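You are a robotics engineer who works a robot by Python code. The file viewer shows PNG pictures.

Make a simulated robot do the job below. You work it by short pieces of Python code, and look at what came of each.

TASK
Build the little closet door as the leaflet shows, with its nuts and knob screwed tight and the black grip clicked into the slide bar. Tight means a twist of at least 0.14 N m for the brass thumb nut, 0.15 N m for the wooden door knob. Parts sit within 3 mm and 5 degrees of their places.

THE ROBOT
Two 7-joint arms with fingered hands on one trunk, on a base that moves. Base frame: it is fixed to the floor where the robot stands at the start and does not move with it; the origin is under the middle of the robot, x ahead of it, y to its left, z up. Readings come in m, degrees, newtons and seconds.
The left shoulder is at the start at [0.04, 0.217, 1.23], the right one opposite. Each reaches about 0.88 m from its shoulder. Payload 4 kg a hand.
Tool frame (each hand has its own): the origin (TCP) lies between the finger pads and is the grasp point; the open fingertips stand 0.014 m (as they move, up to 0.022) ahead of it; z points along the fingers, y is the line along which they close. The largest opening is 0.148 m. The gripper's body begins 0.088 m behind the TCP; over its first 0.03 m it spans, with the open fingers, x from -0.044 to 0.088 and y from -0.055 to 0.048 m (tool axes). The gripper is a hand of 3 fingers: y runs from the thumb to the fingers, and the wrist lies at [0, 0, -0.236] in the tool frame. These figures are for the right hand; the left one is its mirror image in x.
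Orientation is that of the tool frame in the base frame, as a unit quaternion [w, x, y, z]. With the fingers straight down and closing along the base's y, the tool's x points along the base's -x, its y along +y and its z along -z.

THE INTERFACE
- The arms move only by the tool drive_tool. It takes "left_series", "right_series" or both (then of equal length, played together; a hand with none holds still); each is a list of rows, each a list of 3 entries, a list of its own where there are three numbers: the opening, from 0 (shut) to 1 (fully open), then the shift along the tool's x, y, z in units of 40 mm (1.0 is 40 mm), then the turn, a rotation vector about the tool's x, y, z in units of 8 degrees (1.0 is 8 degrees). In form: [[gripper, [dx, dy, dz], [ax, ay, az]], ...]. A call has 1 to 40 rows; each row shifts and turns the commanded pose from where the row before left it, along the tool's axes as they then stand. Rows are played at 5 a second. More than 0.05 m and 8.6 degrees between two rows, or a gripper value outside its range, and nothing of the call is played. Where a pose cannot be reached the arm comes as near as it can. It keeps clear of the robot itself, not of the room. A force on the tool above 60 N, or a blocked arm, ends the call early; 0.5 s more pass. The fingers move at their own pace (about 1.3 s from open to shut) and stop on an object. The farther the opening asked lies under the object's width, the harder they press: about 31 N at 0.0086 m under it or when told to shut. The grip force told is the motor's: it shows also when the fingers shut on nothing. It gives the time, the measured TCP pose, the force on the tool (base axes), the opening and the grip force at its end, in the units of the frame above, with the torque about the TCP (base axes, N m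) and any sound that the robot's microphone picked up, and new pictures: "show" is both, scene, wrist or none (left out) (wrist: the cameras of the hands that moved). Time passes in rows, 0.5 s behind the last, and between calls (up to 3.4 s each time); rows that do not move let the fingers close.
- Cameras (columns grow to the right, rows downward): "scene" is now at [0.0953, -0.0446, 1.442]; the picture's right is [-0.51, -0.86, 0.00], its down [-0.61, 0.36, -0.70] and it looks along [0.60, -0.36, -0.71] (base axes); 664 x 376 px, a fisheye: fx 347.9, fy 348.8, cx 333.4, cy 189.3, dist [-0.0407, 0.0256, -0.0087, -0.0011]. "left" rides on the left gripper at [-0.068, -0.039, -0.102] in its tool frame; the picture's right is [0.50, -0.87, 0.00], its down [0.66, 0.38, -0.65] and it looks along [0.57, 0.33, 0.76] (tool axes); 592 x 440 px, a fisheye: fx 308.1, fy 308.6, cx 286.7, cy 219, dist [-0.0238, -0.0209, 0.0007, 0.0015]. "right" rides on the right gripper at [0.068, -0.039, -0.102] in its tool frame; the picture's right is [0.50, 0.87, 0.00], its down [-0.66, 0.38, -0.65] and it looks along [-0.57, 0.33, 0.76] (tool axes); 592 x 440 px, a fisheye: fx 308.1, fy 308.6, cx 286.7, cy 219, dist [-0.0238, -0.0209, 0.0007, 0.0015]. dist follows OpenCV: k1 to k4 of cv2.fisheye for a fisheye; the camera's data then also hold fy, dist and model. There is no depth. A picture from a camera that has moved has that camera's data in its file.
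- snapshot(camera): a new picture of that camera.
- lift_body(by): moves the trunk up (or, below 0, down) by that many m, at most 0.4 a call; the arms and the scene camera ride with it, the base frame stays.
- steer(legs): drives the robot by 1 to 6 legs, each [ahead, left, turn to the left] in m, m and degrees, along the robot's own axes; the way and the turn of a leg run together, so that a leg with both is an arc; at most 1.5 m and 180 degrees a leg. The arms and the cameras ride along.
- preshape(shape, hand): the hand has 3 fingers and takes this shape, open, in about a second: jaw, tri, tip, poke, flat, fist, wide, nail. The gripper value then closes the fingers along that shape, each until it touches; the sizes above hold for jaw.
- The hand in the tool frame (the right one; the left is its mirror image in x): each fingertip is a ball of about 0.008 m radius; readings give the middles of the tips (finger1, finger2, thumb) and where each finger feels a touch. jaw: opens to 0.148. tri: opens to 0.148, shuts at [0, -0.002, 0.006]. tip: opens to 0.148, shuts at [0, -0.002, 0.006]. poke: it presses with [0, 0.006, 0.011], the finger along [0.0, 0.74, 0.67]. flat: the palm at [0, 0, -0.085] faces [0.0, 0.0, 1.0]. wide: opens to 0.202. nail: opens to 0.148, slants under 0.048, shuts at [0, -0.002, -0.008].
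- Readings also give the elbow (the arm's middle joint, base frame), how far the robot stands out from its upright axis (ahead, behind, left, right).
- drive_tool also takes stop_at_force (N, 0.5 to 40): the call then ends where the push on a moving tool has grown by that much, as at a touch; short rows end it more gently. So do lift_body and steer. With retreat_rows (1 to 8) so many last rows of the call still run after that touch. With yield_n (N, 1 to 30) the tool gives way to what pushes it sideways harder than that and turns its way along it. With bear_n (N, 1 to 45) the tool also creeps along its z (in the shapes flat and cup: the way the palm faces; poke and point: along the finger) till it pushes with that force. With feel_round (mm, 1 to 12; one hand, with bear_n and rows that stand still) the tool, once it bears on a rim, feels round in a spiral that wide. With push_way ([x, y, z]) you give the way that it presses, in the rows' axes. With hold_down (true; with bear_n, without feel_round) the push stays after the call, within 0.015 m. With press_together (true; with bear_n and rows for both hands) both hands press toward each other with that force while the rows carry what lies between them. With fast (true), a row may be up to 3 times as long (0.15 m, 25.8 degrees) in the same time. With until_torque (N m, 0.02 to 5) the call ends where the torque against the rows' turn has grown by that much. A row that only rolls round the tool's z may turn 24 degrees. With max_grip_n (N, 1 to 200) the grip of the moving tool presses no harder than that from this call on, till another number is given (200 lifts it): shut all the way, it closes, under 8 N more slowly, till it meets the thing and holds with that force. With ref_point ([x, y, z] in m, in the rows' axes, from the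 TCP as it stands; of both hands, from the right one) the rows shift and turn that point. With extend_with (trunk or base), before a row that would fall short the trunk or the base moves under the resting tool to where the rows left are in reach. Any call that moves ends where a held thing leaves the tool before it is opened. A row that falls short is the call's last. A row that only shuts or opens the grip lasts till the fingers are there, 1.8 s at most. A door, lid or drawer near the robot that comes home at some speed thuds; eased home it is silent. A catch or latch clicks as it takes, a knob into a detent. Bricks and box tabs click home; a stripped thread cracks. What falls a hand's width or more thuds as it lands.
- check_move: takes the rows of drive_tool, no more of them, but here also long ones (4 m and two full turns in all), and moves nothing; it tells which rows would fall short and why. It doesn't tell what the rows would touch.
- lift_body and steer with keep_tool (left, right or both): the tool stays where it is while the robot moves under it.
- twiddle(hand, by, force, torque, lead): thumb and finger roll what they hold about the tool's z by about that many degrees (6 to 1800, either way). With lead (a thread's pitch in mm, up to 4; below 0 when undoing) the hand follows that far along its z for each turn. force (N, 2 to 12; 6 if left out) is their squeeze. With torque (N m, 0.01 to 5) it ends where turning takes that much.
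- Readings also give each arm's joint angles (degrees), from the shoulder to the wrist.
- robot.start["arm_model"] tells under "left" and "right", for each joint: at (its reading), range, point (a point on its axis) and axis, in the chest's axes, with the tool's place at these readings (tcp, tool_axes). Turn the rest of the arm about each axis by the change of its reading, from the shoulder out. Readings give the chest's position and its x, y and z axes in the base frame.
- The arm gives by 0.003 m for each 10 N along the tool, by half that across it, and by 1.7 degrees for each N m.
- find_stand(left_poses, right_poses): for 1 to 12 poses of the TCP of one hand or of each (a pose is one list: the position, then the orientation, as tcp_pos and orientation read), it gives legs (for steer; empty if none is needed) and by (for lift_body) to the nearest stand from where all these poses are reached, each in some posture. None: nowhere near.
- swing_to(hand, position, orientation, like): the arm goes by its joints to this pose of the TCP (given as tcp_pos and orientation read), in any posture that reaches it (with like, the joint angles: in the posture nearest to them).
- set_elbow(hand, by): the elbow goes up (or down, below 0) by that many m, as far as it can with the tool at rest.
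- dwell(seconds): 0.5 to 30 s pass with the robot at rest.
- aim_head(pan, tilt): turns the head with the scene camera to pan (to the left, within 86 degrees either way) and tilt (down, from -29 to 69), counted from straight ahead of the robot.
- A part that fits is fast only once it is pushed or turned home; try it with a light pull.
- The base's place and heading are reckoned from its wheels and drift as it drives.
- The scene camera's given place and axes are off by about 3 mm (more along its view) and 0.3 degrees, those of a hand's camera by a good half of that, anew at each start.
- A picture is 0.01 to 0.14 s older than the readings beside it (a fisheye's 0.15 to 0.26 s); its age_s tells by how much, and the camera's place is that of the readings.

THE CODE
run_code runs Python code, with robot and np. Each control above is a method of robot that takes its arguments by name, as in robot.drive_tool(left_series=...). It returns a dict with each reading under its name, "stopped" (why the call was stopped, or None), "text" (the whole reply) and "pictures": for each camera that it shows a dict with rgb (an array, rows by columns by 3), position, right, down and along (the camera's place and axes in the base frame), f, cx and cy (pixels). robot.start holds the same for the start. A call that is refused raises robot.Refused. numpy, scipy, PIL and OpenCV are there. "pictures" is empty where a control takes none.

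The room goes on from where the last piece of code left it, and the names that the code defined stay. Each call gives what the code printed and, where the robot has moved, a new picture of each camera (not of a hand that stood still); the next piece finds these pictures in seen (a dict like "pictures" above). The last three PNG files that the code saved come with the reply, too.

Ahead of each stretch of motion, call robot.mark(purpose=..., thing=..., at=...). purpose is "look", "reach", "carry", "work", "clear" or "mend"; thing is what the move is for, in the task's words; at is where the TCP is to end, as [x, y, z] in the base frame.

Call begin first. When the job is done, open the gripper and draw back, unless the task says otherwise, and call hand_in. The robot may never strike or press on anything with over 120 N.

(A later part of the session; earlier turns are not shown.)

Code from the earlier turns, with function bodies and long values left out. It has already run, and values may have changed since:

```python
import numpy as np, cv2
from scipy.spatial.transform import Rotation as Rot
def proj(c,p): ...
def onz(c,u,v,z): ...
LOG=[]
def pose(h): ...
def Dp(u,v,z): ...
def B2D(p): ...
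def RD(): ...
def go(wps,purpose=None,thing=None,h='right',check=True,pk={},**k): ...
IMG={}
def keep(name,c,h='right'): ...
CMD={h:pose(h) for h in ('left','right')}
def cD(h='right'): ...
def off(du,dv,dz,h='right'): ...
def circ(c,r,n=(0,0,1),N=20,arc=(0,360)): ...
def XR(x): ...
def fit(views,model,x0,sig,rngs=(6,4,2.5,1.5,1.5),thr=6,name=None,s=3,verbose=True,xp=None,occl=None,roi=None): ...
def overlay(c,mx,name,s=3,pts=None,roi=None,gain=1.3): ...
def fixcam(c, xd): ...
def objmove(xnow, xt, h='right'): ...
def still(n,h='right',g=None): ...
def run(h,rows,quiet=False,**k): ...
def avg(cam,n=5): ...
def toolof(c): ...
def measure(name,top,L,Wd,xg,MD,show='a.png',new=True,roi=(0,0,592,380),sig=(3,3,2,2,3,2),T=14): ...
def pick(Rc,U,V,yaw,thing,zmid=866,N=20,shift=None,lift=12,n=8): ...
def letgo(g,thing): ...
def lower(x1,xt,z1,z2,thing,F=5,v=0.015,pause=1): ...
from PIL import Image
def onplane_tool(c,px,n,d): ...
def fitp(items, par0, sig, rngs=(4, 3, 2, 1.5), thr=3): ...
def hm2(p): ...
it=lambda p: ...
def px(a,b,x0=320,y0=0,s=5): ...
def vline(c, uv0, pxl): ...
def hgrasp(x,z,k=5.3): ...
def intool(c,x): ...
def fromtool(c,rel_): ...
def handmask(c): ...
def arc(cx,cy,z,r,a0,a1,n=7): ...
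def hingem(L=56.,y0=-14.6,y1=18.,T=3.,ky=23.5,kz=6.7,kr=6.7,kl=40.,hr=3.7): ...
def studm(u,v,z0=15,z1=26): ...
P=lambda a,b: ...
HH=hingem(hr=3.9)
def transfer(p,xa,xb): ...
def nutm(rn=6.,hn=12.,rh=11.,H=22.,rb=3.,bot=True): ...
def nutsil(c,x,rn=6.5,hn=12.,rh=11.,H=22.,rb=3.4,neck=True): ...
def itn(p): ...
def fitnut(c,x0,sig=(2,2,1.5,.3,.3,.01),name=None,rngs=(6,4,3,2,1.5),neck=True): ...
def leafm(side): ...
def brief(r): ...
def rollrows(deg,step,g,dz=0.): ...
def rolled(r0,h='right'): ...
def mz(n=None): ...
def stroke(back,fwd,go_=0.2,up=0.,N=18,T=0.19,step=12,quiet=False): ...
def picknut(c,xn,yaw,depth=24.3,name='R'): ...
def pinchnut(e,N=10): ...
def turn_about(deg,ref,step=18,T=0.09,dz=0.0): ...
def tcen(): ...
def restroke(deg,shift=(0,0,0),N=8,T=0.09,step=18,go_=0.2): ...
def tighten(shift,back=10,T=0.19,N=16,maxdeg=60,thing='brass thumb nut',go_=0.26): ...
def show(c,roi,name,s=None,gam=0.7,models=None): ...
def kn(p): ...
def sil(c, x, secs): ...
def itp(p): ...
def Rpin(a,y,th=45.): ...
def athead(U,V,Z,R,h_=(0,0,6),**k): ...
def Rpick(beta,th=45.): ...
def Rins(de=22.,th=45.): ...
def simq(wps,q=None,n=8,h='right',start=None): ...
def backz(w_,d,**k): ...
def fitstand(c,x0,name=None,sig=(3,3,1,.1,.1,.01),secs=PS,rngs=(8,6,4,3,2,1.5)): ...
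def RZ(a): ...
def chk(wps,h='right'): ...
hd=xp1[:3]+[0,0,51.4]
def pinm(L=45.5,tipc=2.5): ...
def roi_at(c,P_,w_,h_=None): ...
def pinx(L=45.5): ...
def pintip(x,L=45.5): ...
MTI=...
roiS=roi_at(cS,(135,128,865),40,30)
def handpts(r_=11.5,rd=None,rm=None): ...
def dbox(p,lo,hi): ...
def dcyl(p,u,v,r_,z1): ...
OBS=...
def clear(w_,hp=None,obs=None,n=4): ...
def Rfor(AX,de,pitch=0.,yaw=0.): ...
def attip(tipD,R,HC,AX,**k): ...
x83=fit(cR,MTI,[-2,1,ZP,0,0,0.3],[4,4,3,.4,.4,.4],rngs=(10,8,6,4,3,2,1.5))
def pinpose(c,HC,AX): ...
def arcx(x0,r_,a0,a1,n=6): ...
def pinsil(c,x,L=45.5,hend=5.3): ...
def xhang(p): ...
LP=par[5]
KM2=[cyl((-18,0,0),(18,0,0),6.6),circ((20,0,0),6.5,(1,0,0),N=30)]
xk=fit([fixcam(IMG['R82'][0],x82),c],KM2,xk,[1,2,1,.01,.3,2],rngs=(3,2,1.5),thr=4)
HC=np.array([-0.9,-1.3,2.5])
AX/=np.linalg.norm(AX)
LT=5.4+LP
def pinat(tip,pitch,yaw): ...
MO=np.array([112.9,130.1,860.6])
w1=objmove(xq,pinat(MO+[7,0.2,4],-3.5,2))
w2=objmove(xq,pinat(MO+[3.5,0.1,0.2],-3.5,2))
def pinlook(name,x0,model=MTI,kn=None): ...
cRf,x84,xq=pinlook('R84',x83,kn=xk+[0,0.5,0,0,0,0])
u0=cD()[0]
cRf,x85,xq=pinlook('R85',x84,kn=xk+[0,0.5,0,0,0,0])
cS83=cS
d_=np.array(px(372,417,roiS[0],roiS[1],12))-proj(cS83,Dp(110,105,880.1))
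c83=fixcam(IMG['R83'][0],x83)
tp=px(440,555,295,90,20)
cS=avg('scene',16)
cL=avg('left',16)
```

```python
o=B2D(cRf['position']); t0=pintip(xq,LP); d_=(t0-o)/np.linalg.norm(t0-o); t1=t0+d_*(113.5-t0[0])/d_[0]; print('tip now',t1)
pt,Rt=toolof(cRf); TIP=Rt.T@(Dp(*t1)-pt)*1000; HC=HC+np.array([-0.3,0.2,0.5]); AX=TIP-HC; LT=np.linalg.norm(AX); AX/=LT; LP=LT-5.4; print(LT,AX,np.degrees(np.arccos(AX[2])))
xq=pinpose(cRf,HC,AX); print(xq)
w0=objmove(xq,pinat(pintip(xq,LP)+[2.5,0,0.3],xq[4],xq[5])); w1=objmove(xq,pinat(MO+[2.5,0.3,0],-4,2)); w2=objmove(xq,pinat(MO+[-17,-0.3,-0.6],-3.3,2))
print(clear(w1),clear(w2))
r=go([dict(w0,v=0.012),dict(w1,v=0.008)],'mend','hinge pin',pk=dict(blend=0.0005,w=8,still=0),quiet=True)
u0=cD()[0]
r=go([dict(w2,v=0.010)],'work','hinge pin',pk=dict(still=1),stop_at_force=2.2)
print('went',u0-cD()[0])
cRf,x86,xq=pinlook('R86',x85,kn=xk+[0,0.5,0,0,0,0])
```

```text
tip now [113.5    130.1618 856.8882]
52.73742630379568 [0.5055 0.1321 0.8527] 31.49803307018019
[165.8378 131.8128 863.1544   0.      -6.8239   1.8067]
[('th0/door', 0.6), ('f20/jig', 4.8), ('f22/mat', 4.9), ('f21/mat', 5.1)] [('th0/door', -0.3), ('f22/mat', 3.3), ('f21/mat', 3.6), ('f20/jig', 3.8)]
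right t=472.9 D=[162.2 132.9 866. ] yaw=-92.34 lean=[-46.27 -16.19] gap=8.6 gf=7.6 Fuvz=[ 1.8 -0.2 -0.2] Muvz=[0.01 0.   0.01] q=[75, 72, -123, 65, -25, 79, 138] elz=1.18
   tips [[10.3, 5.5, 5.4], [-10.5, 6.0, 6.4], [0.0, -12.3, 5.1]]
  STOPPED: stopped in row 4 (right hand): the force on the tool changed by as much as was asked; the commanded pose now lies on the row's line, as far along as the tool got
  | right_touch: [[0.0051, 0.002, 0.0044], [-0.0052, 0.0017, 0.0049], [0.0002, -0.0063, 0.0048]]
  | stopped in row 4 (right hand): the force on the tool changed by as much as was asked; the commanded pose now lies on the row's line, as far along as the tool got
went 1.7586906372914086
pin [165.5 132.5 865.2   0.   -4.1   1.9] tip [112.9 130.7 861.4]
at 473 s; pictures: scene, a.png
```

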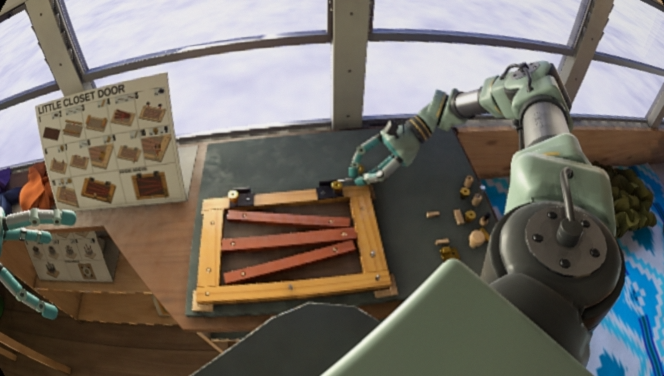

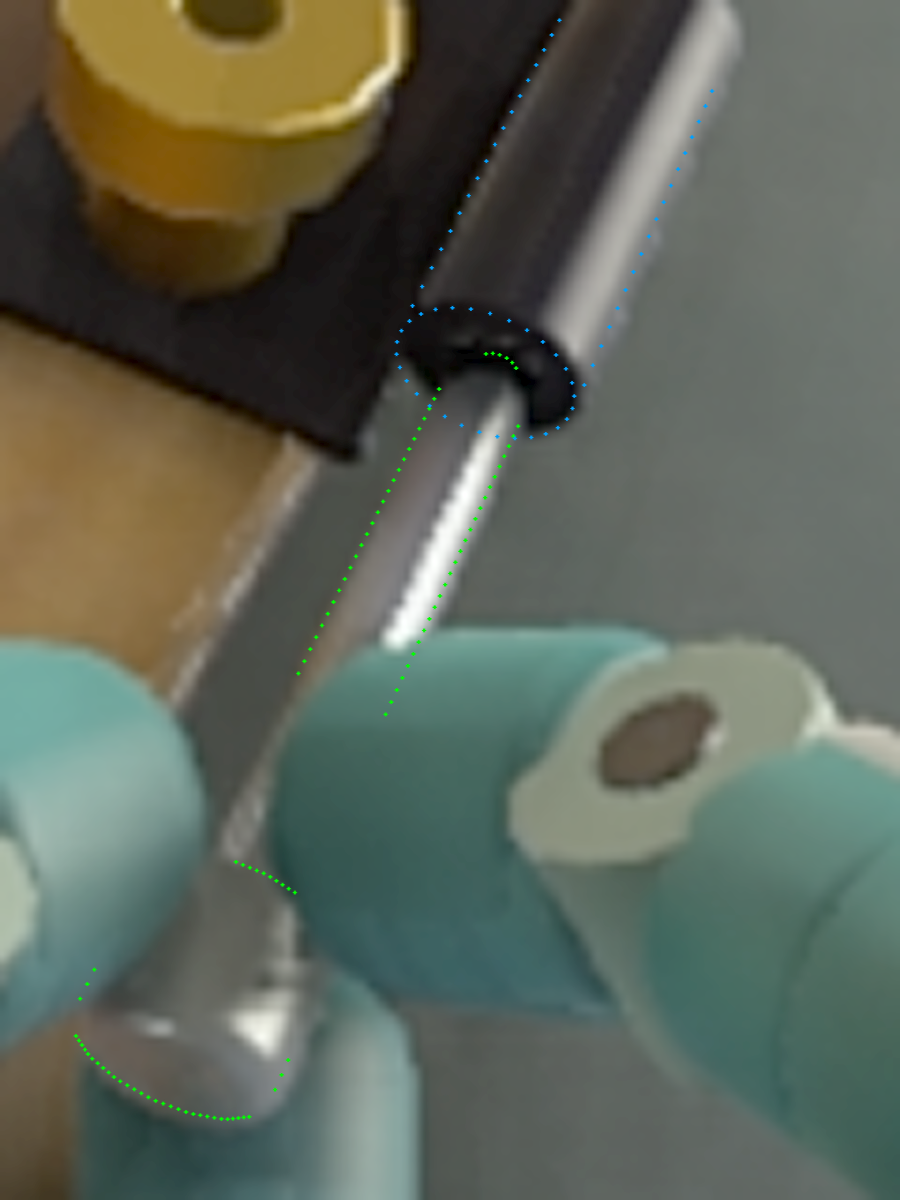

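```python
ims=[]
for k in ('R84','R85','R86'):
    c=IMG[k][0]; im=cv2.resize(c['rgb'][100:135,298:336].astype(np.float32),None,fx=14,fy=14,interpolation=cv2.INTER_CUBIC)
    ims.append(np.clip(255*(np.clip(im,0,255)/140.)**0.55,0,255).astype(np.uint8))
Image.fromarray(np.hstack(ims)).save('a.png')
for r_ in LOG[-4:]: print(r_['time'],r_.get('right_ft_force'),r_.get('right_mean force'),r_.get('sound'),[k for k in r_ if 'sound' in k or 'heard' in k])
```

```text
469.3 [-0.2, -0.5, -0.5] [-0.16, -0.79, -0.13] None []
470.5 [0.6, -1.8, -0.2] None None []
471.6 [0.3, -0.2, -0.8] None None []
472.9 [-0.7, -1.7, -0.2] None None []
at 473 s; pictures: a.png
```

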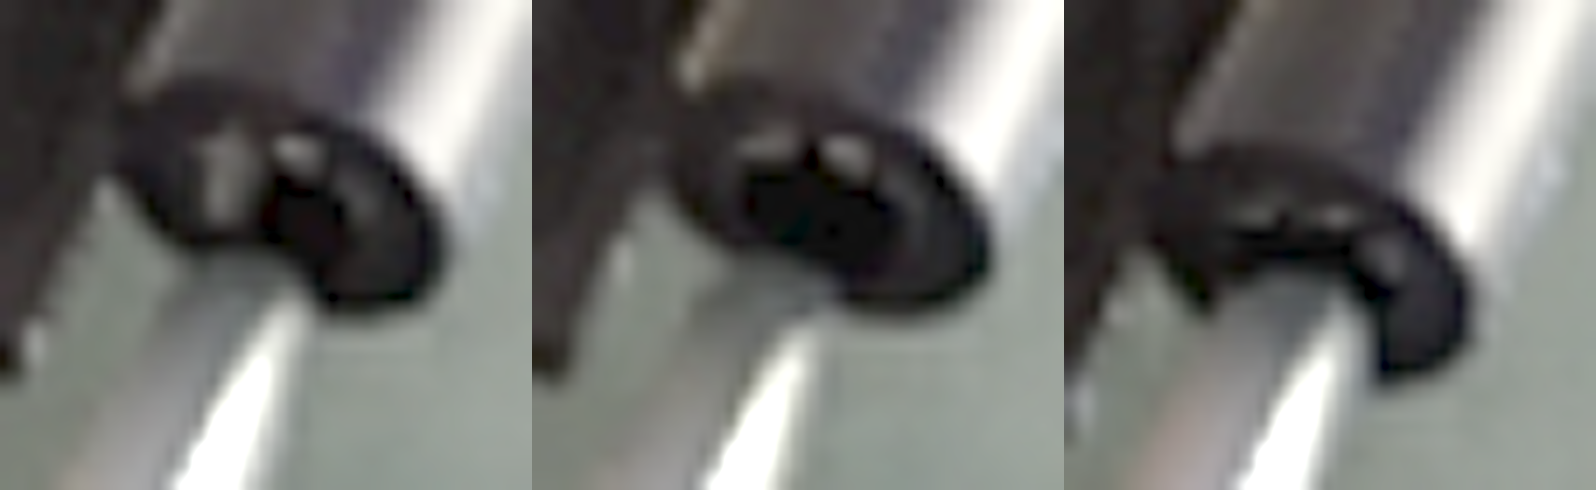

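```python
u0=cD()[0]
r=go([dict(p=off(0.8,-0.1,1.3),v=0.005),dict(p=off(-16,-0.7,0.5),v=0.010)],'work','hinge pin',pk=dict(blend=0.0003,still=1),stop_at_force=3)
print('went',u0-cD()[0])
cRf,x87,xq=pinlook('R87',x86,kn=xk+[0,0.5,0,0,0,0])
```

```text
right t=475.5 D=[147.1 133.6 865.6] yaw=-91.95 lean=[-46.41 -16.3 ] gap=8.8 gf=6.4 Fuvz=[1.  0.5 0. ] Muvz=[-0.01  0.03  0.  ] q=[75, 71, -122, 67, -24, 76, 139] elz=1.18
   tips [[9.9, 5.8, 5.2], [-10.5, 6.0, 6.4], [-0.7, -10.4, 5.5]]
  | right_touch: [[0.0064, 0.0039, 0.0067], [-0.0052, 0.0028, 0.004], [-0.0001, -0.006, 0.0044]]
went 15.999999999999972
pin [150.3 131.1 864.8   0.   -3.9   1.9] tip [ 97.7 129.3 861.2]
at 476 s; pictures: scene, right, a.png
```

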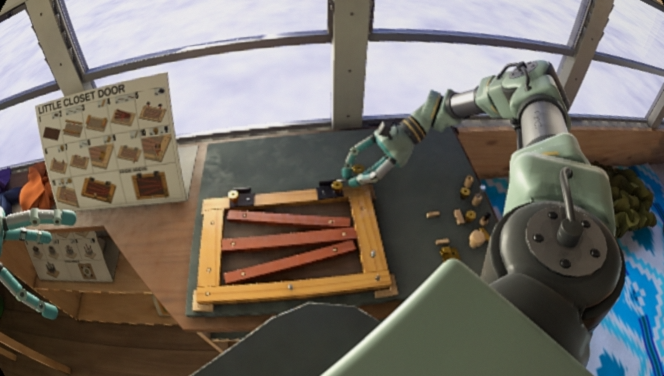

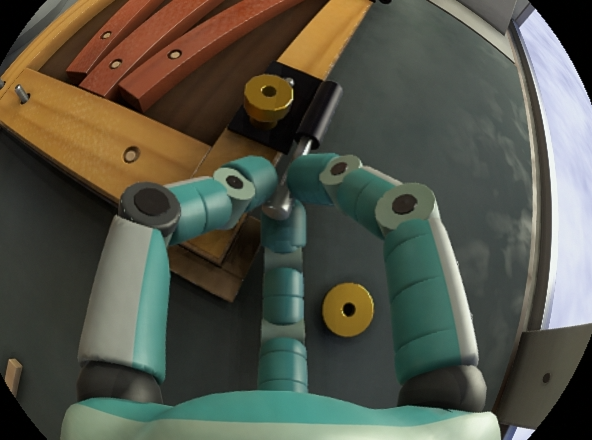

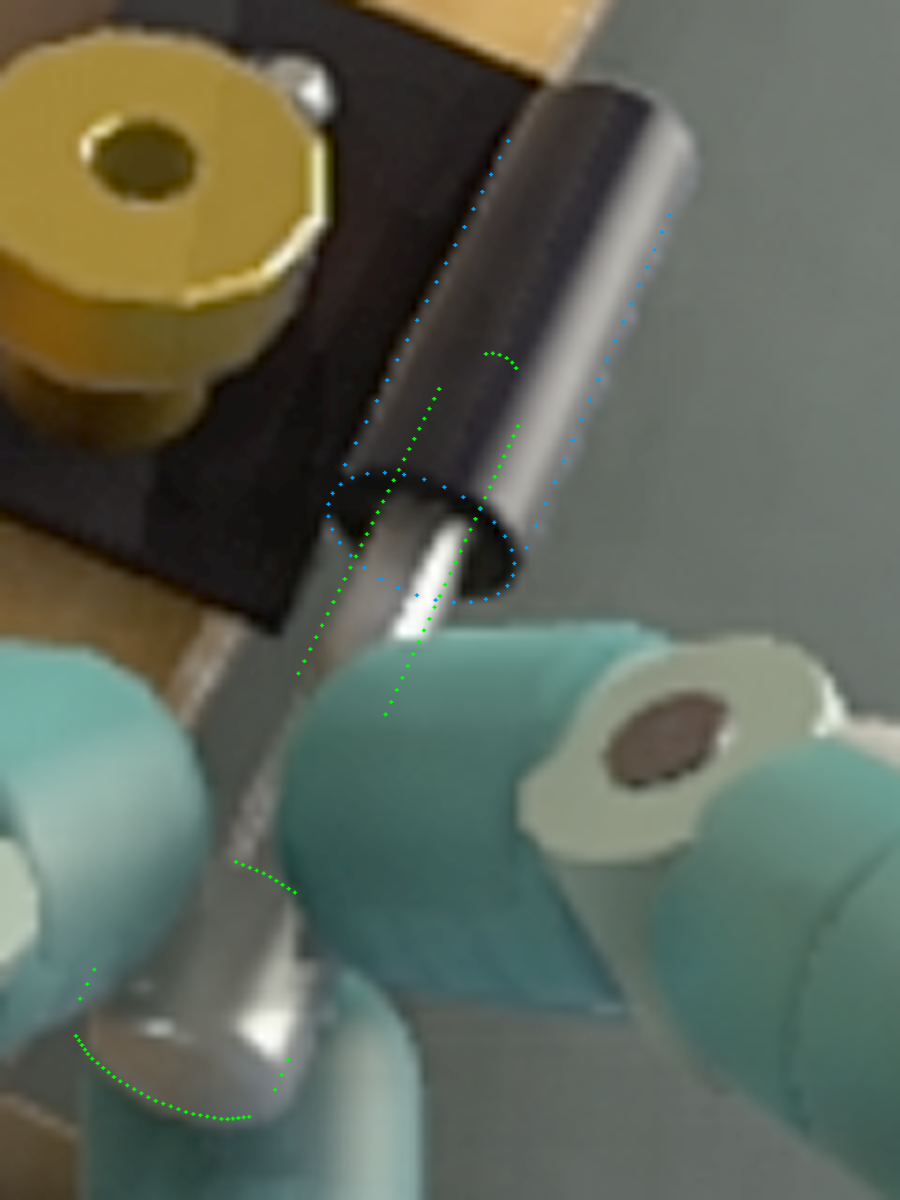

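```python
r=go([dict(p=off(-9,-0.3,-1.0),v=0.015)],'work','hinge pin',pk=dict(still=0),stop_at_force=3.5)
cRf,x88,xq=pinlook('R88',x87,kn=xk+[0,0.5,0,0,0,0])
p,R=CMD['right']
pt,Rt=toolof(cRf); cl=B2D(pt+Rt@np.array([0,0,0.006])); print('cluster',cl)
tgt=np.array([xq[0]+24,130.1+(xq[0]+24-113)*0.035-0.5,862.2]); d_=tgt-cl
pb=p-R[:,2]*0.015
robot.mark(purpose='clear',thing='hinge pin',at=[float(x) for x in pb])
r=run('right',still(1,g=0.145),quiet=True)
r=go([dict(p=pb,v=0.05),dict(p=p+RD()@(d_+[2,0,4])/1000,v=0.04),dict(p=p+RD()@d_/1000,g=0.0,v=0.008)],'reach','hinge pin',pk=dict(blend=0.002,still=2),max_grip_n=8)
cR=keep('R89',avg('right',8)); show(cR,(230,50,390,230),'a.png')
```

```text
right t=477.0 D=[137.2 132.3 863.1] yaw=-92.15 lean=[-46.35 -16.33] gap=9.7 gf=6.2 Fuvz=[-0.3  0.6  0.7] Muvz=[ 0.02  0.03 -0.01] q=[75, 70, -122, 68, -24, 74, 140] elz=1.18
   tips [[10.0, 6.8, 4.8], [-10.5, 6.0, 6.4], [-0.7, -10.4, 5.5]]
  | right_touch: [[0.0065, 0.003, 0.0091], [-0.0059, 0.0029, 0.0042], [0.0003, -0.0063, 0.0046]]
pin [140.9 131.1 862.5   0.   -3.8   2. ] tip [ 88.3 129.3 859. ]
cluster [137.6342 131.5223 861.6467]
right t=480.8 D=[163.8 131.6 865.1] yaw=-92.00 lean=[-46.31 -16.2 ] gap=0.1 gf=8.2 Fuvz=[ 0.   1.  -0.9] Muvz=[-0.02 -0.01  0.  ] q=[74, 72, -122, 66, -25, 79, 137] elz=1.17
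   tips [[6.7, 3.7, 6.7], [-6.2, 3.1, 7.4], [0.0, -6.8, 5.6]]
  | right_mean force: [-0.04, -0.01, 0.21]
a.png origin 230 50 scale 6.666666666666667
at 481 s; pictures: scene, right, a.png
```

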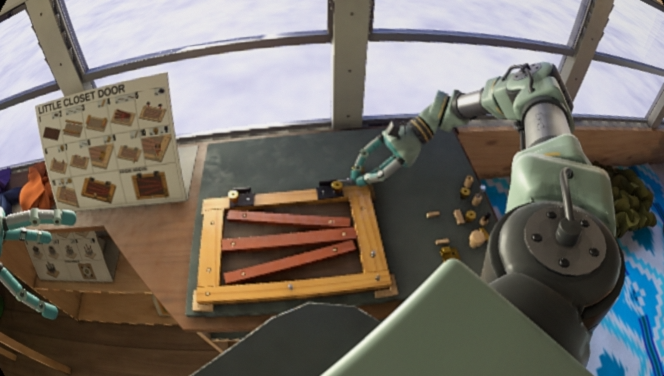

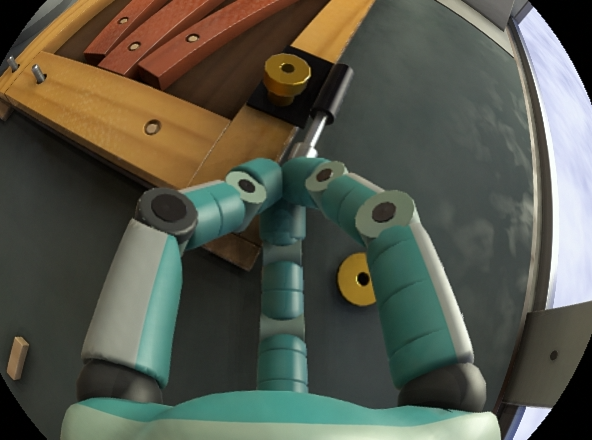

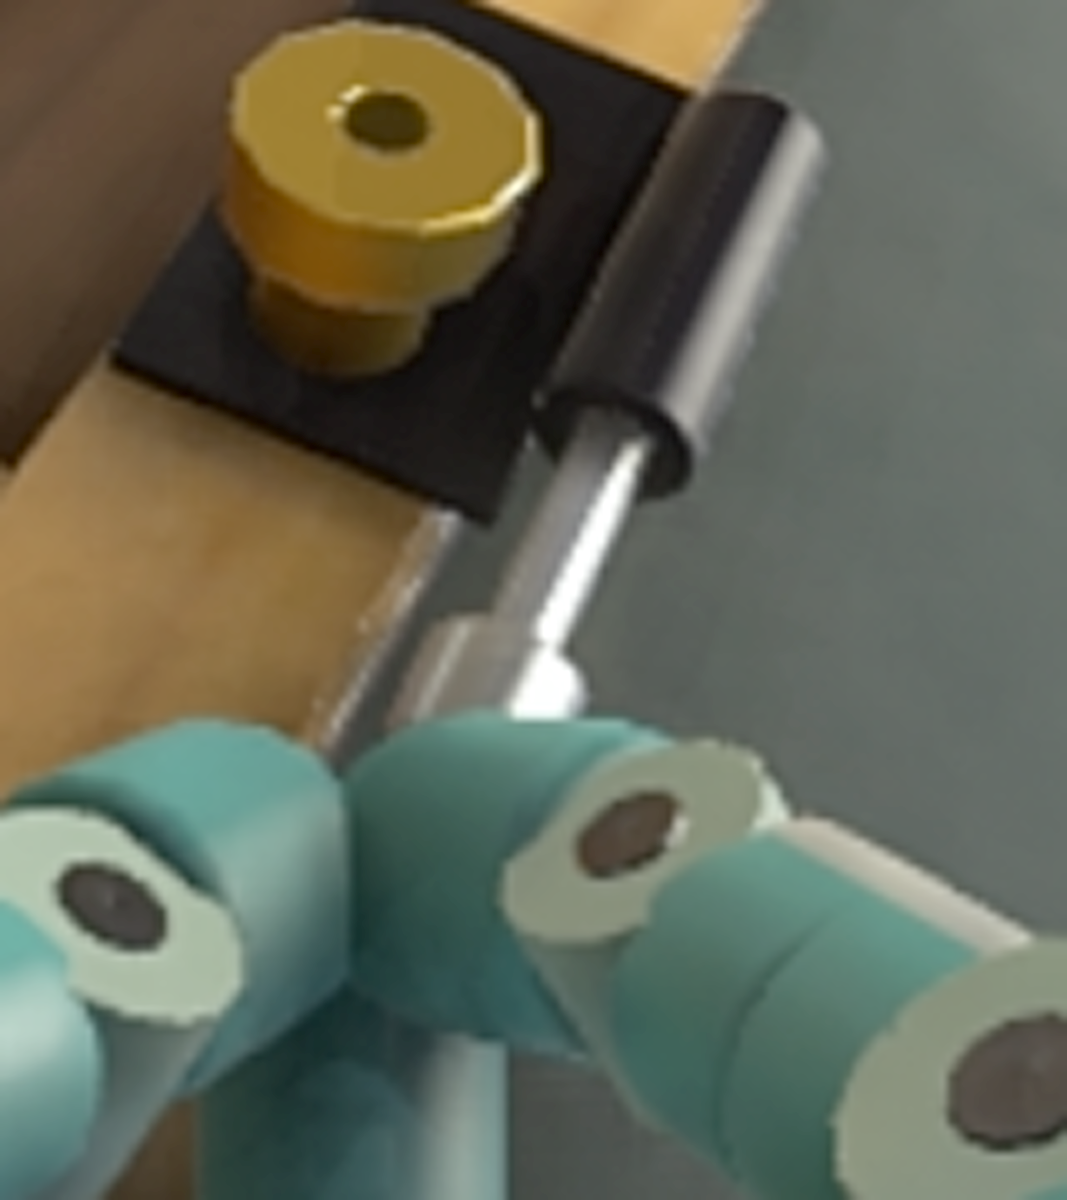

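```python
u0=cD()[0]
r=go([dict(p=off(-34,-1.2,-0.5),v=0.018)],'work','hinge pin',pk=dict(still=1),stop_at_force=5)
print('went',u0-cD()[0])
cR=keep('R90',avg('right',8)); show(cR,(230,70,390,230),'a.png')
```

```text
right t=483.5 D=[137.4 132.6 865.3] yaw=-92.11 lean=[-46.22 -16.16] gap=0.1 gf=8.0 Fuvz=[3.2 0.4 0. ] Muvz=[-0.03 -0.02 -0.03] q=[75, 71, -121, 69, -25, 74, 141] elz=1.18
   tips [[5.2, 2.6, 6.2], [-6.2, 3.1, 7.4], [0.0, -6.8, 5.6]]
  STOPPED: stopped in row 11 (right hand): the force on the tool changed by as much as was asked; the commanded pose now lies on the row's line, as far along as the tool got
  | stopped in row 11 (right hand): the force on the tool changed by as much as was asked; the commanded pose now lies on the row's line, as far along as the tool got
went 26.836655935505576
a.png origin 230 70 scale 7.5
at 484 s; pictures: scene, right, a.png
```

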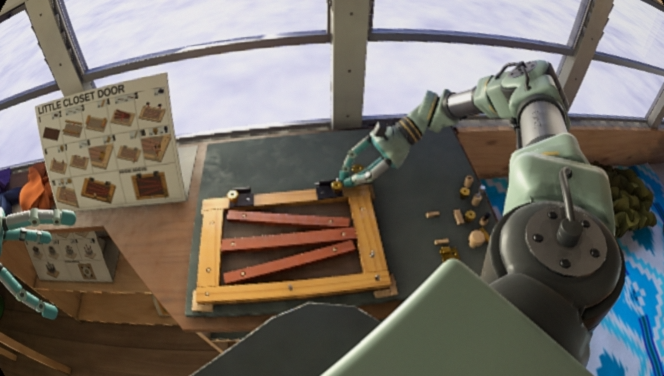

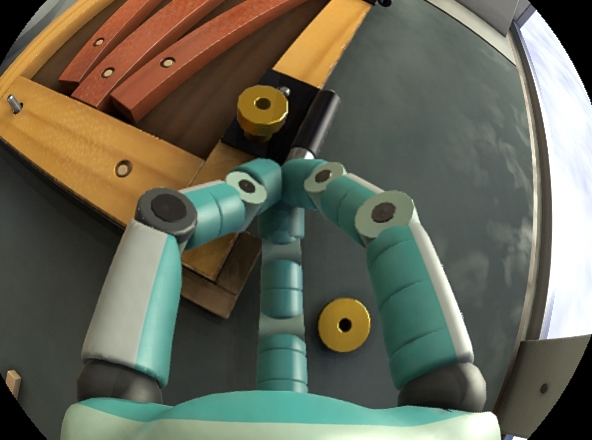

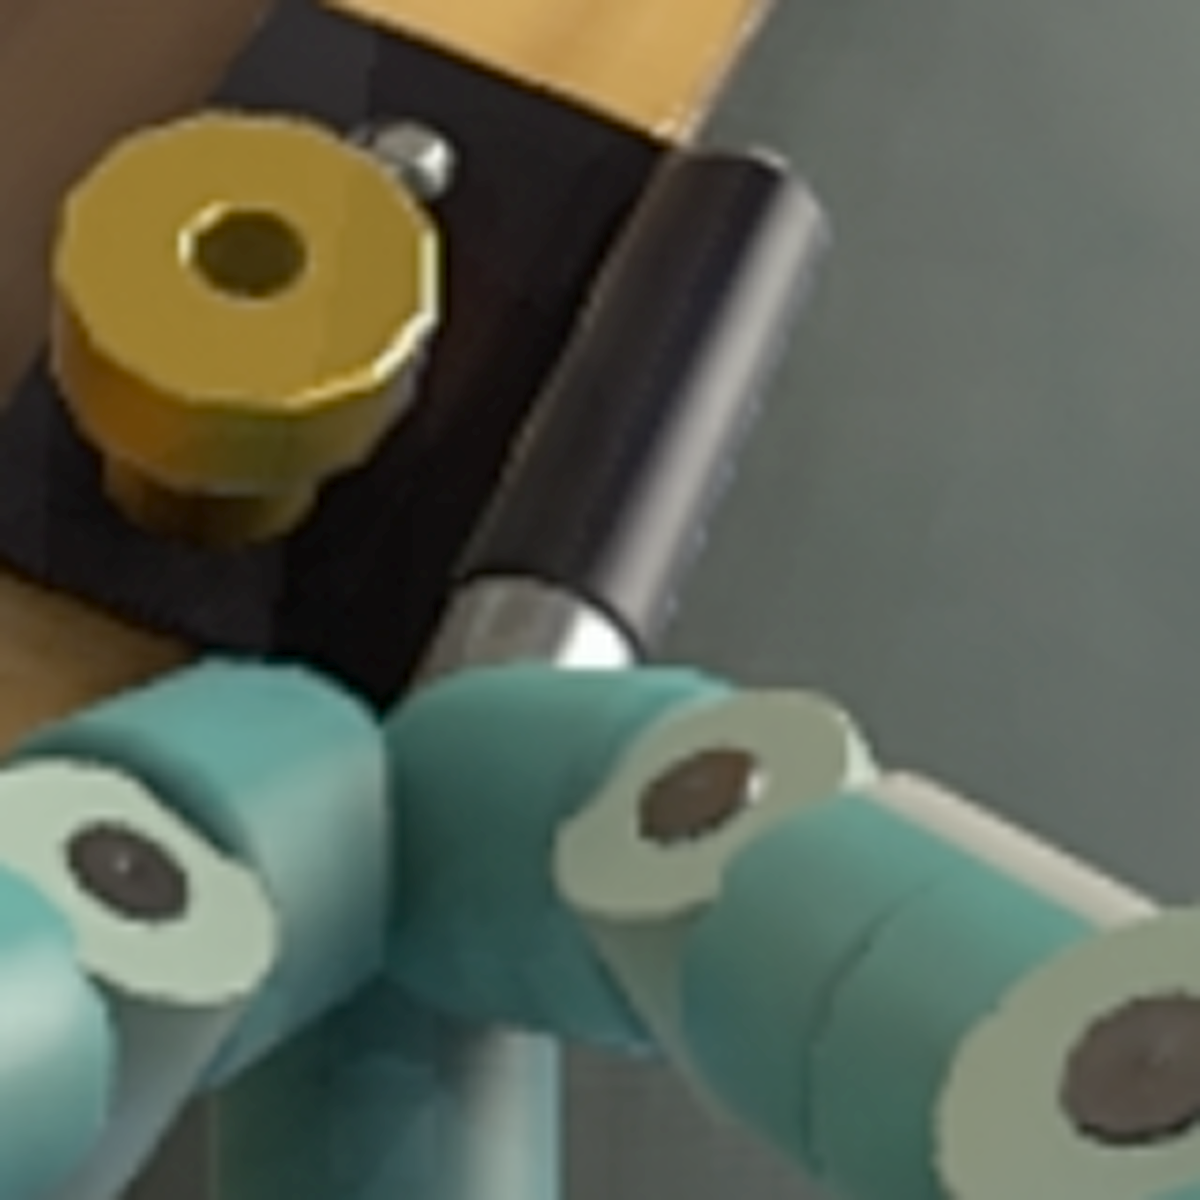

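```python
HC2=np.array([-0.8,-0.8,3.6]); AX2=np.array([0.52,0.13,0.844]); AX2/=np.linalg.norm(AX2)
th2=np.degrees(np.arccos(AX2[2])); ro2=-np.degrees(np.arctan2(AX2[1],AX2[0])); print(th2,ro2)
Rl=Rfor(AX2,26,-4,0)
for beta in (90,120,150,180,210):
    Rp=Rpick(beta,th2)@RZ(ro2); wg=athead(424.7,55.6,882.8,Rp,HC2)
    L_=[dict(p=off(15,3,25),R=CMD['right'][1]),backz(wg,50),wg,athead(424.7,55.6,925,Rp,HC2),attip((150,140,930),Rl,HC2,AX2),attip((-70,129,885),Rl,HC2,AX2),attip((-72,128.5,861),Rl,HC2,AX2),attip((-122,128.5,861),Rl,HC2,AX2)]
    print(beta,'turn %.0f'%np.degrees(Rot.from_matrix(Rl.T@Rp).magnitude()),chk(L_))
print(clear(L_[-2],n=7)); print(clear(attip((-20,135,900),Rl,HC2,AX2),n=4))
```

```text
32.418630454027046 -14.036243467926479
90 turn 89 right hand would fall short: row 2, 3, 4 (row 2: joint 5, 7 at its end (1 is at the shoulder); short by 0.023 m and 9.0 degrees; another posture of th
120 turn 100 right hand would fall short: row 2, 3 (row 2: joint 5, 7 at its end (1 is at the shoulder); short by 0.007 m and 3.0 degrees; another posture of the a
150 turn 115 right hand would fall short: row 2, 3, 4 (row 2: joint 5 at its end (1 is at the shoulder); short by 0.012 m and 5.0 degrees; another posture of the a
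180 turn 134 every row is in reach
210 turn 155 every row is in reach
[('th0/door', 2.9), ('f20/door', 3.4), ('f22/mat', 8.9), ('f21/mat', 9.0), ('f20/mat', 10.1), ('f21/door', 12.1), ('f10/door', 13.0)]
[('f21/kn1', 22.9), ('f22/kn1', 26.8), ('f20/kn1', 28.3), ('f21/leaf1', 33.7)]
at 484 s; pictures: scene
```

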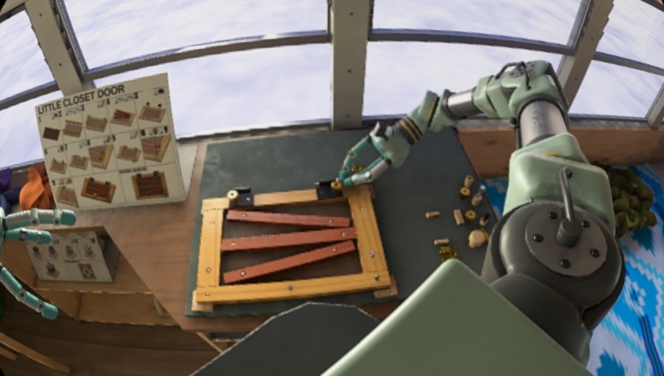

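```python
OB2=dict(OBS); OB2.update({'N3':lambda p:dcyl(p,399,75.7,11,855),'N4':lambda p:dcyl(p,385,0,14,855),'grip':lambda p:dcyl(p,412,-22,12,878),'knob':lambda p:dcyl(p,372,-55,20,870),'h1':lambda p:dcyl(p,424,110.6,9,856),'h2':lambda p:dcyl(p,424.7,55.6,9,856)})
Rp=Rpick(185,th2)@RZ(ro2); wg=athead(424.7,55.6,882.8,Rp,HC2)
print(clear(wg,handpts(24),OB2))
robot.mark(purpose='clear',thing='hinge pin',at=[float(x) for x in off(15,3,25)])
r=go([dict(p=off(8,1,3),v=0.04),dict(p=off(25,3,35),v=0.1,g=0.22),backz(wg,60),backz(wg,22,v=0.07)],'reach','hinge pin',pk=dict(v=0.2,w=40,blend=0.008,still=3))
cR=keep('R91',avg('right',8))
xp2=fitstand(cR,[424.7,55.6,831.3,0,0,0],'a.png')
print('head in tool',intool(cR,xp2+[0,0,51.4,0,0,0])[0])
```

```text
[('f11/grip', -2.3), ('f12/grip', 1.3), ('f10/h2', 6.9), ('f11/N4', 18.7)]
right t=489.0 D=[425.3  42.  905.5] yaw=23.46 lean=[-2.43 30.72] gap=33.0 gf=0.0 Fuvz=[-0.7 -0.7 -0.6] Muvz=[-0.01  0.01  0.  ] q=[98, 132, -119, 129, -146, 57, 101] elz=1.19
   tips [[20.9, 11.8, 5.7], [-20.9, 12.0, 5.4], [-0.4, -24.0, 6.1]]
  | right_mean force: [0.32, 0.05, -0.07]
fit [423.81  56.06 830.76  -0.    -0.01  -0.  ] sd [0.19 0.32 0.26 0.1  0.09 0.01] n 122 med 0.24
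head in tool [ 2.2396  0.2575 26.9321]
at 489 s; pictures: scene, right, a.png
```

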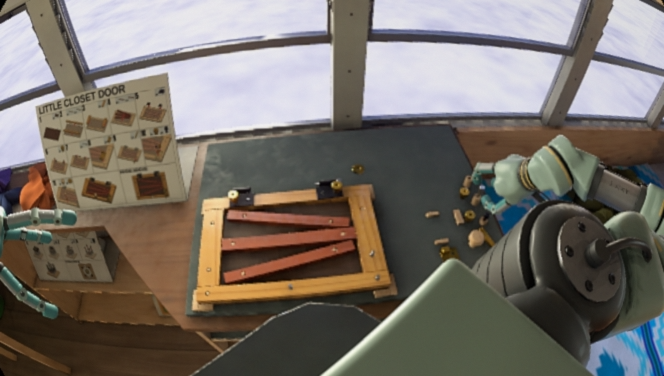

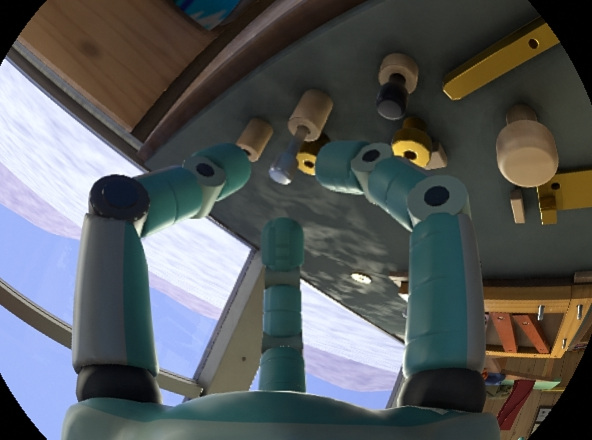

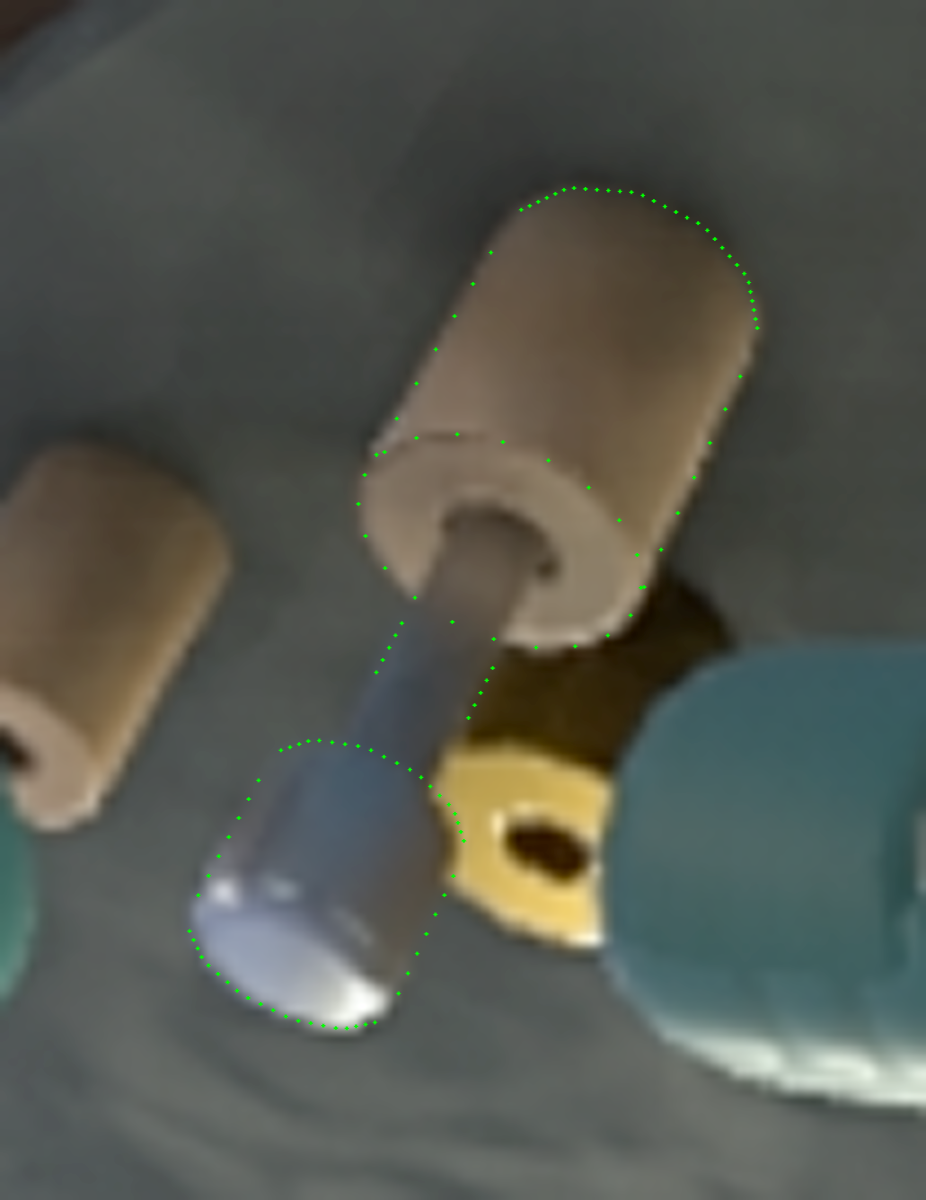

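```python
show(cR,(360,0,580,230),'b.png',gam=0.6)
V=[('R91',[412,-20,830.8]),('R42',[412,-20,831.5]),('R79',[412,-20,831]),('R43',[412,-20,831])]
b0=B2D(onz(cR,398,68,.8308)); print(b0)
def itg(p):
    rH,hH,rs,rh,z0,z1=p[:6]
    return [(IMG[k][0],sil(IMG[k][0],[*b0[:2],x0_[2],0,0,0],[(rH,0,hH,1,0),(rh,z0,z1,1,1)])+[circ((0,0,hH),rH,N=20)],[*p[6+3*i:9+3*i],0,0,0]) for i,(k,x0_) in enumerate(V)]
p0_=np.r_[9,10,3,6,22,36,np.concatenate([[b0[0],b0[1],v_[1][2]] for v_ in V])]
ims=[]
for i in range(4):
    c,m,x=itg(p0_)[i]; overlay(c,[(m,x)],'t.png',s=6); ims.append(np.array(Image.open('t.png').convert('RGB').resize((450,600))))
Image.fromarray(np.hstack(ims)).save('a.png')
```

```text
b.png origin 360 0 scale 5.217391304347826
[424.1675   1.5953 830.8   ]
at 489 s; pictures: b.png, t.png, a.png
```

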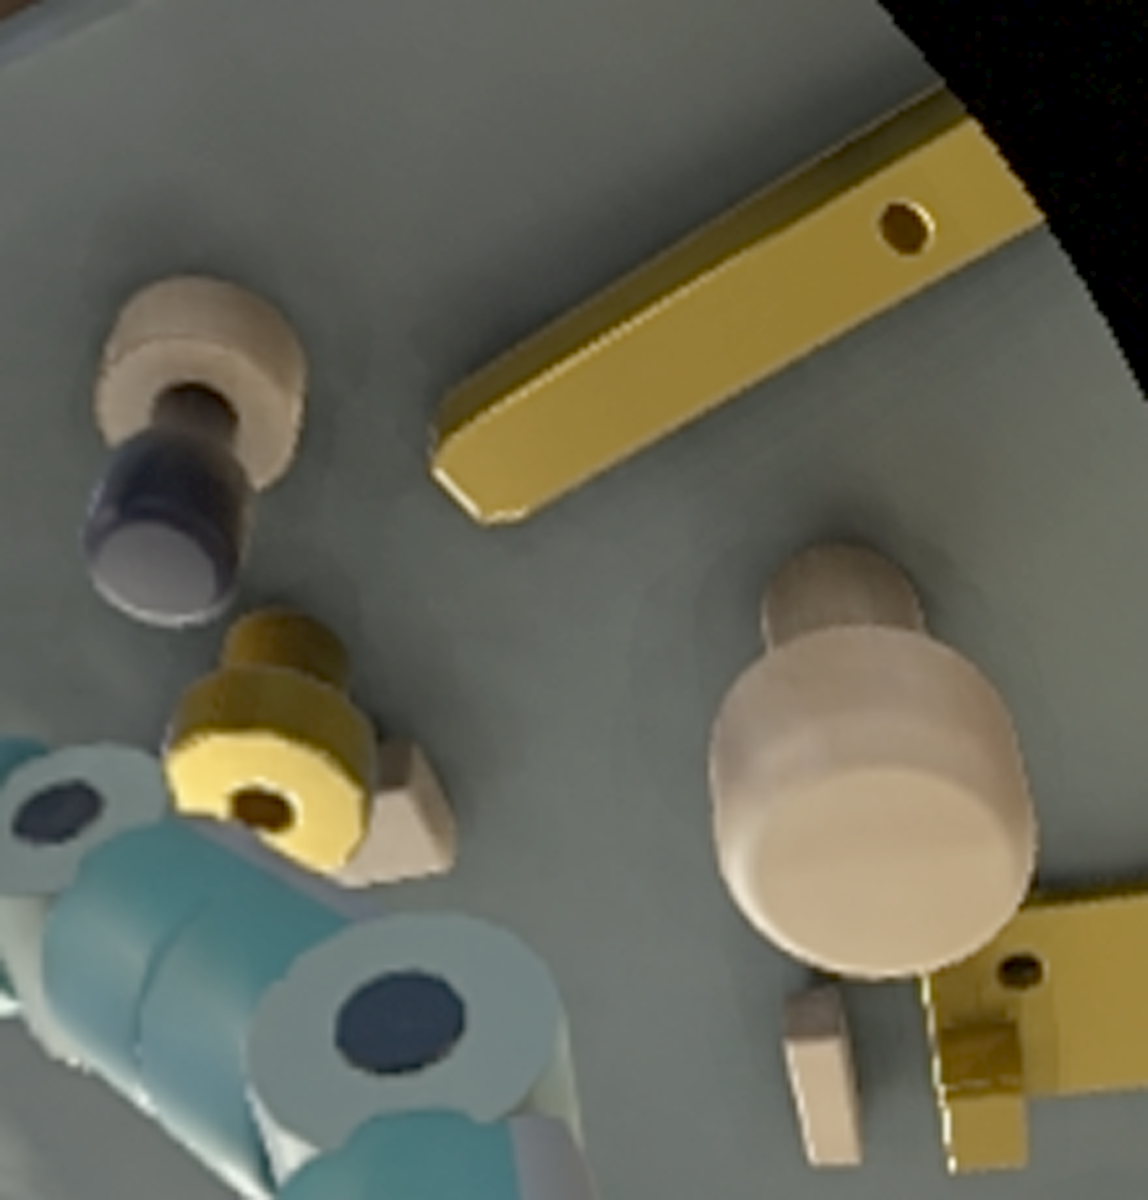

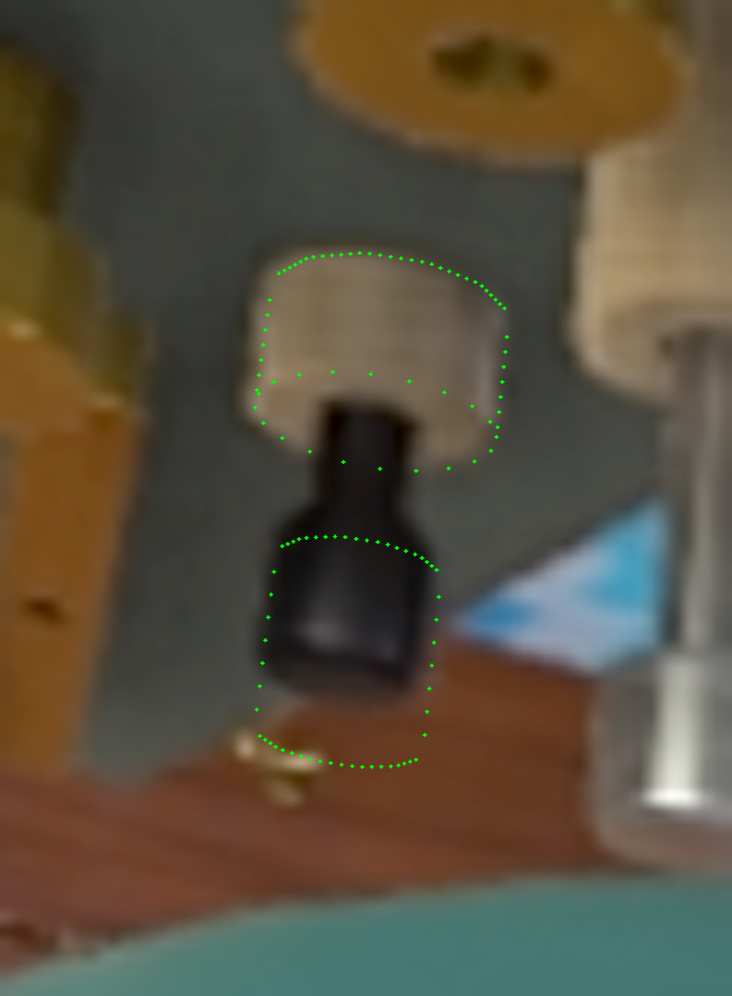

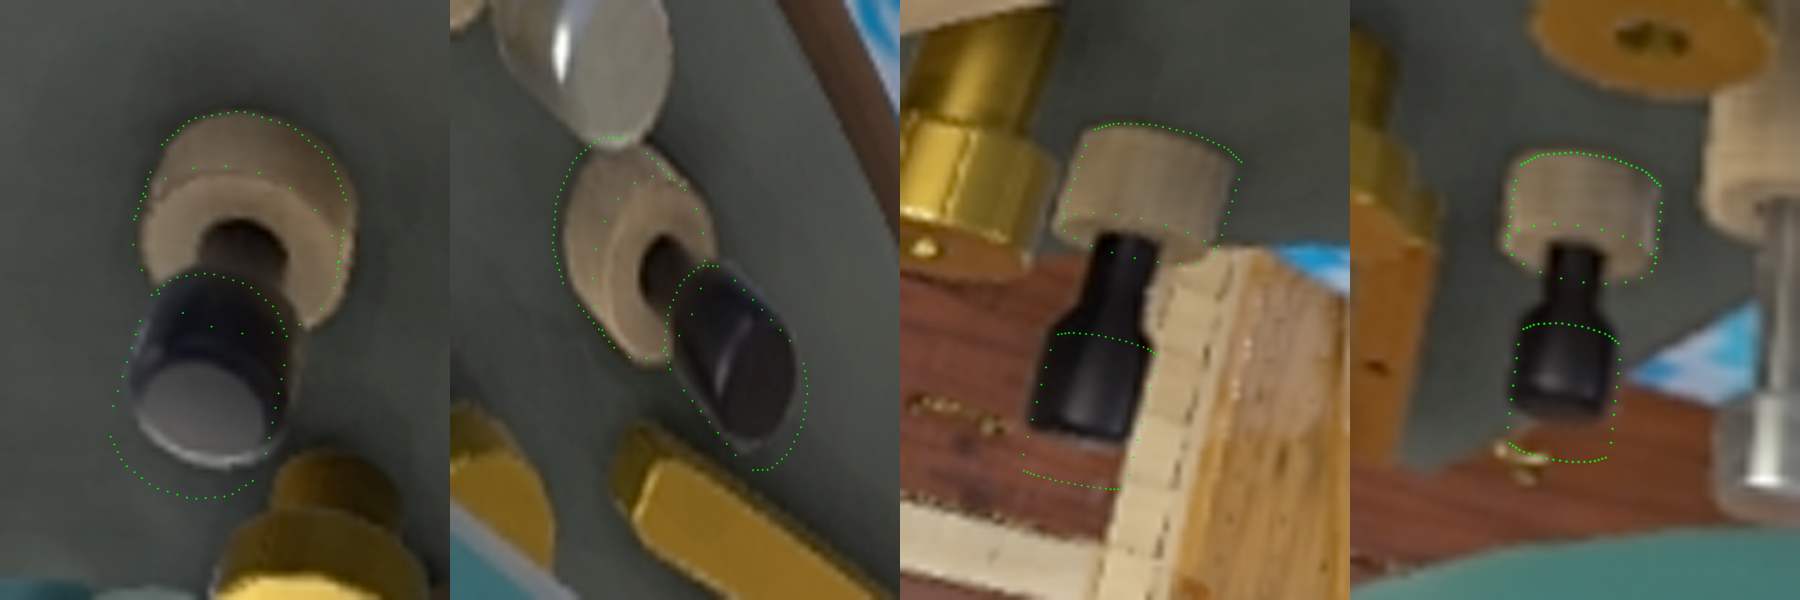

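```python
import inspect
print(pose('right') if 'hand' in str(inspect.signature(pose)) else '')
```

```text
at 489 s; pictures: none, as the robot has not moved
```

```python
print(xp2, HC2, AX2, HC, AX, LT, LP)
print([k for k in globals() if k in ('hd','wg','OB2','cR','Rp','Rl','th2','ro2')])
print(hd if 'hd' in globals() else None)
OB2['grip']=dcyl(None,424,1,9,864) if False else OB2['grip']
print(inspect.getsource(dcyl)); print(OB2.keys())
print(cD() if callable(cD) else cD)
```

```text
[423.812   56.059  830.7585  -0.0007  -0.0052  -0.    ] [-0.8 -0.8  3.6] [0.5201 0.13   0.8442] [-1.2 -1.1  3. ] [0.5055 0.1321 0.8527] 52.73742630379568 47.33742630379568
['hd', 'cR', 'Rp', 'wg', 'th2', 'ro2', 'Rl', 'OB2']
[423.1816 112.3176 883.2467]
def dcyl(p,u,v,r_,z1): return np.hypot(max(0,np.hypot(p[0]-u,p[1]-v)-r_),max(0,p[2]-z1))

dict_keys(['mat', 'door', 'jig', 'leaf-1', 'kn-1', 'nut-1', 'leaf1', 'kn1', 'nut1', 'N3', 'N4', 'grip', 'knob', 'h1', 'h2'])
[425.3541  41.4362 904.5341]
at 489 s; pictures: none, as the robot has not moved
```

```python
print(HH if 'HH' in globals() else None)
print(B2D(toolof(cR)[0]), B2D(cR['position']))
show(cR,(0,0,592,440),'a.png',2)
```

```text
[('s', array([-28. , -14.6,   3. ]), array([ 28. , -14.6,   3. ]), 2), ('s', array([-28. , -14.6,   0. ]), array([-28.,  18.,   0.]), 1.5), ('s', array([ 28. , -14.6,   3. ]), array([28., 18.,  3.]), 1.5), ('s', array([23., 18.,  3.]), array([28., 18.,  3.]), 1), ('s', array([-22.,  18.,   3.]), array([-28.,  18.,   3.]), 1), ('y', array([-20. ,  23.5,   6.7]), array([20. , 23.5,  6.7]), 6.7, 2), ('c', array([20. , 23.5,  6.7]), 6.7, array([1., 0., 0.]), 20, (0, 360)), ('c', array([-20. ,  23.5,   6.7]), 6.7, array([1., 0., 0.]), 20, (0, 360)), ('s', array([-17.2369,   3.1947,   3.    ]), array([-18.1379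,   2.3159,   3.    ]), 0.7), ('s', array([-18.1379,   2.3159,   3.    ]), array([-18.7121,   1.1959,   3.    ]), 0.7), ('s', array([-18.7121,   1.1959,   3.    ]), array([-18.8997,  -0.0486,   3.    ]), 0.7), ('s', array([-18.8997,  -0.0486,   3.    ]), array([-18.6811,  -1.2881,   3.    ]), 0.7), ('s', array([-18.6811,  -1.2881,   3.    ]), array([-18.0792,  -2.3934,   3.    ]), 0.7), ('s', array([-18.0792,  -2.3934,   3.    ]), array([-17.1566,  -3.2495,   3.    ]), 0.7), ('s', array([-17.1566,  -3.2495,   3.    ]), array([-16.0094,  -3.7671,   3.    ]), 0.7), ('s', array([-12.7631,  -3.1947,   0.    ]), array([-11.8621,  -2.3159,   0.    ]), 0.7), ('s', array([-11.8621,  -2.3159,   0.    ]), array([-11.2879,  -1.1959,   0.    ]), 0.7), ('s', array([-11.2879,  -1.1959,   0.    ]), array([-11.1003,   0.0486,   0.    ]), 0.7), ('s', array([-11.1003,   0.0486,   0.    ]), array([-11.3189,   1.2881,   0.    ]), 0.7), ('s', array([-11.3189,   1.2881,   0.    ]), array([-11.9208,   2.3934,   0.    ]), 0.7), ('s', array([-11.9208,   2.3934,   0.    ]), array([-12.8434,   3.2495,   0.    ]), 0.7), ('s', array([-12.8434,   3.2495,   0.    ]), array([-13.9906,   3.7671,   0.    ]), 0.7)]
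[424.6029  43.5007 906.0768] [486.6367 -55.2428 959.32  ]
a.png origin 0 0 scale 2
at 489 s; pictures: a.png
```

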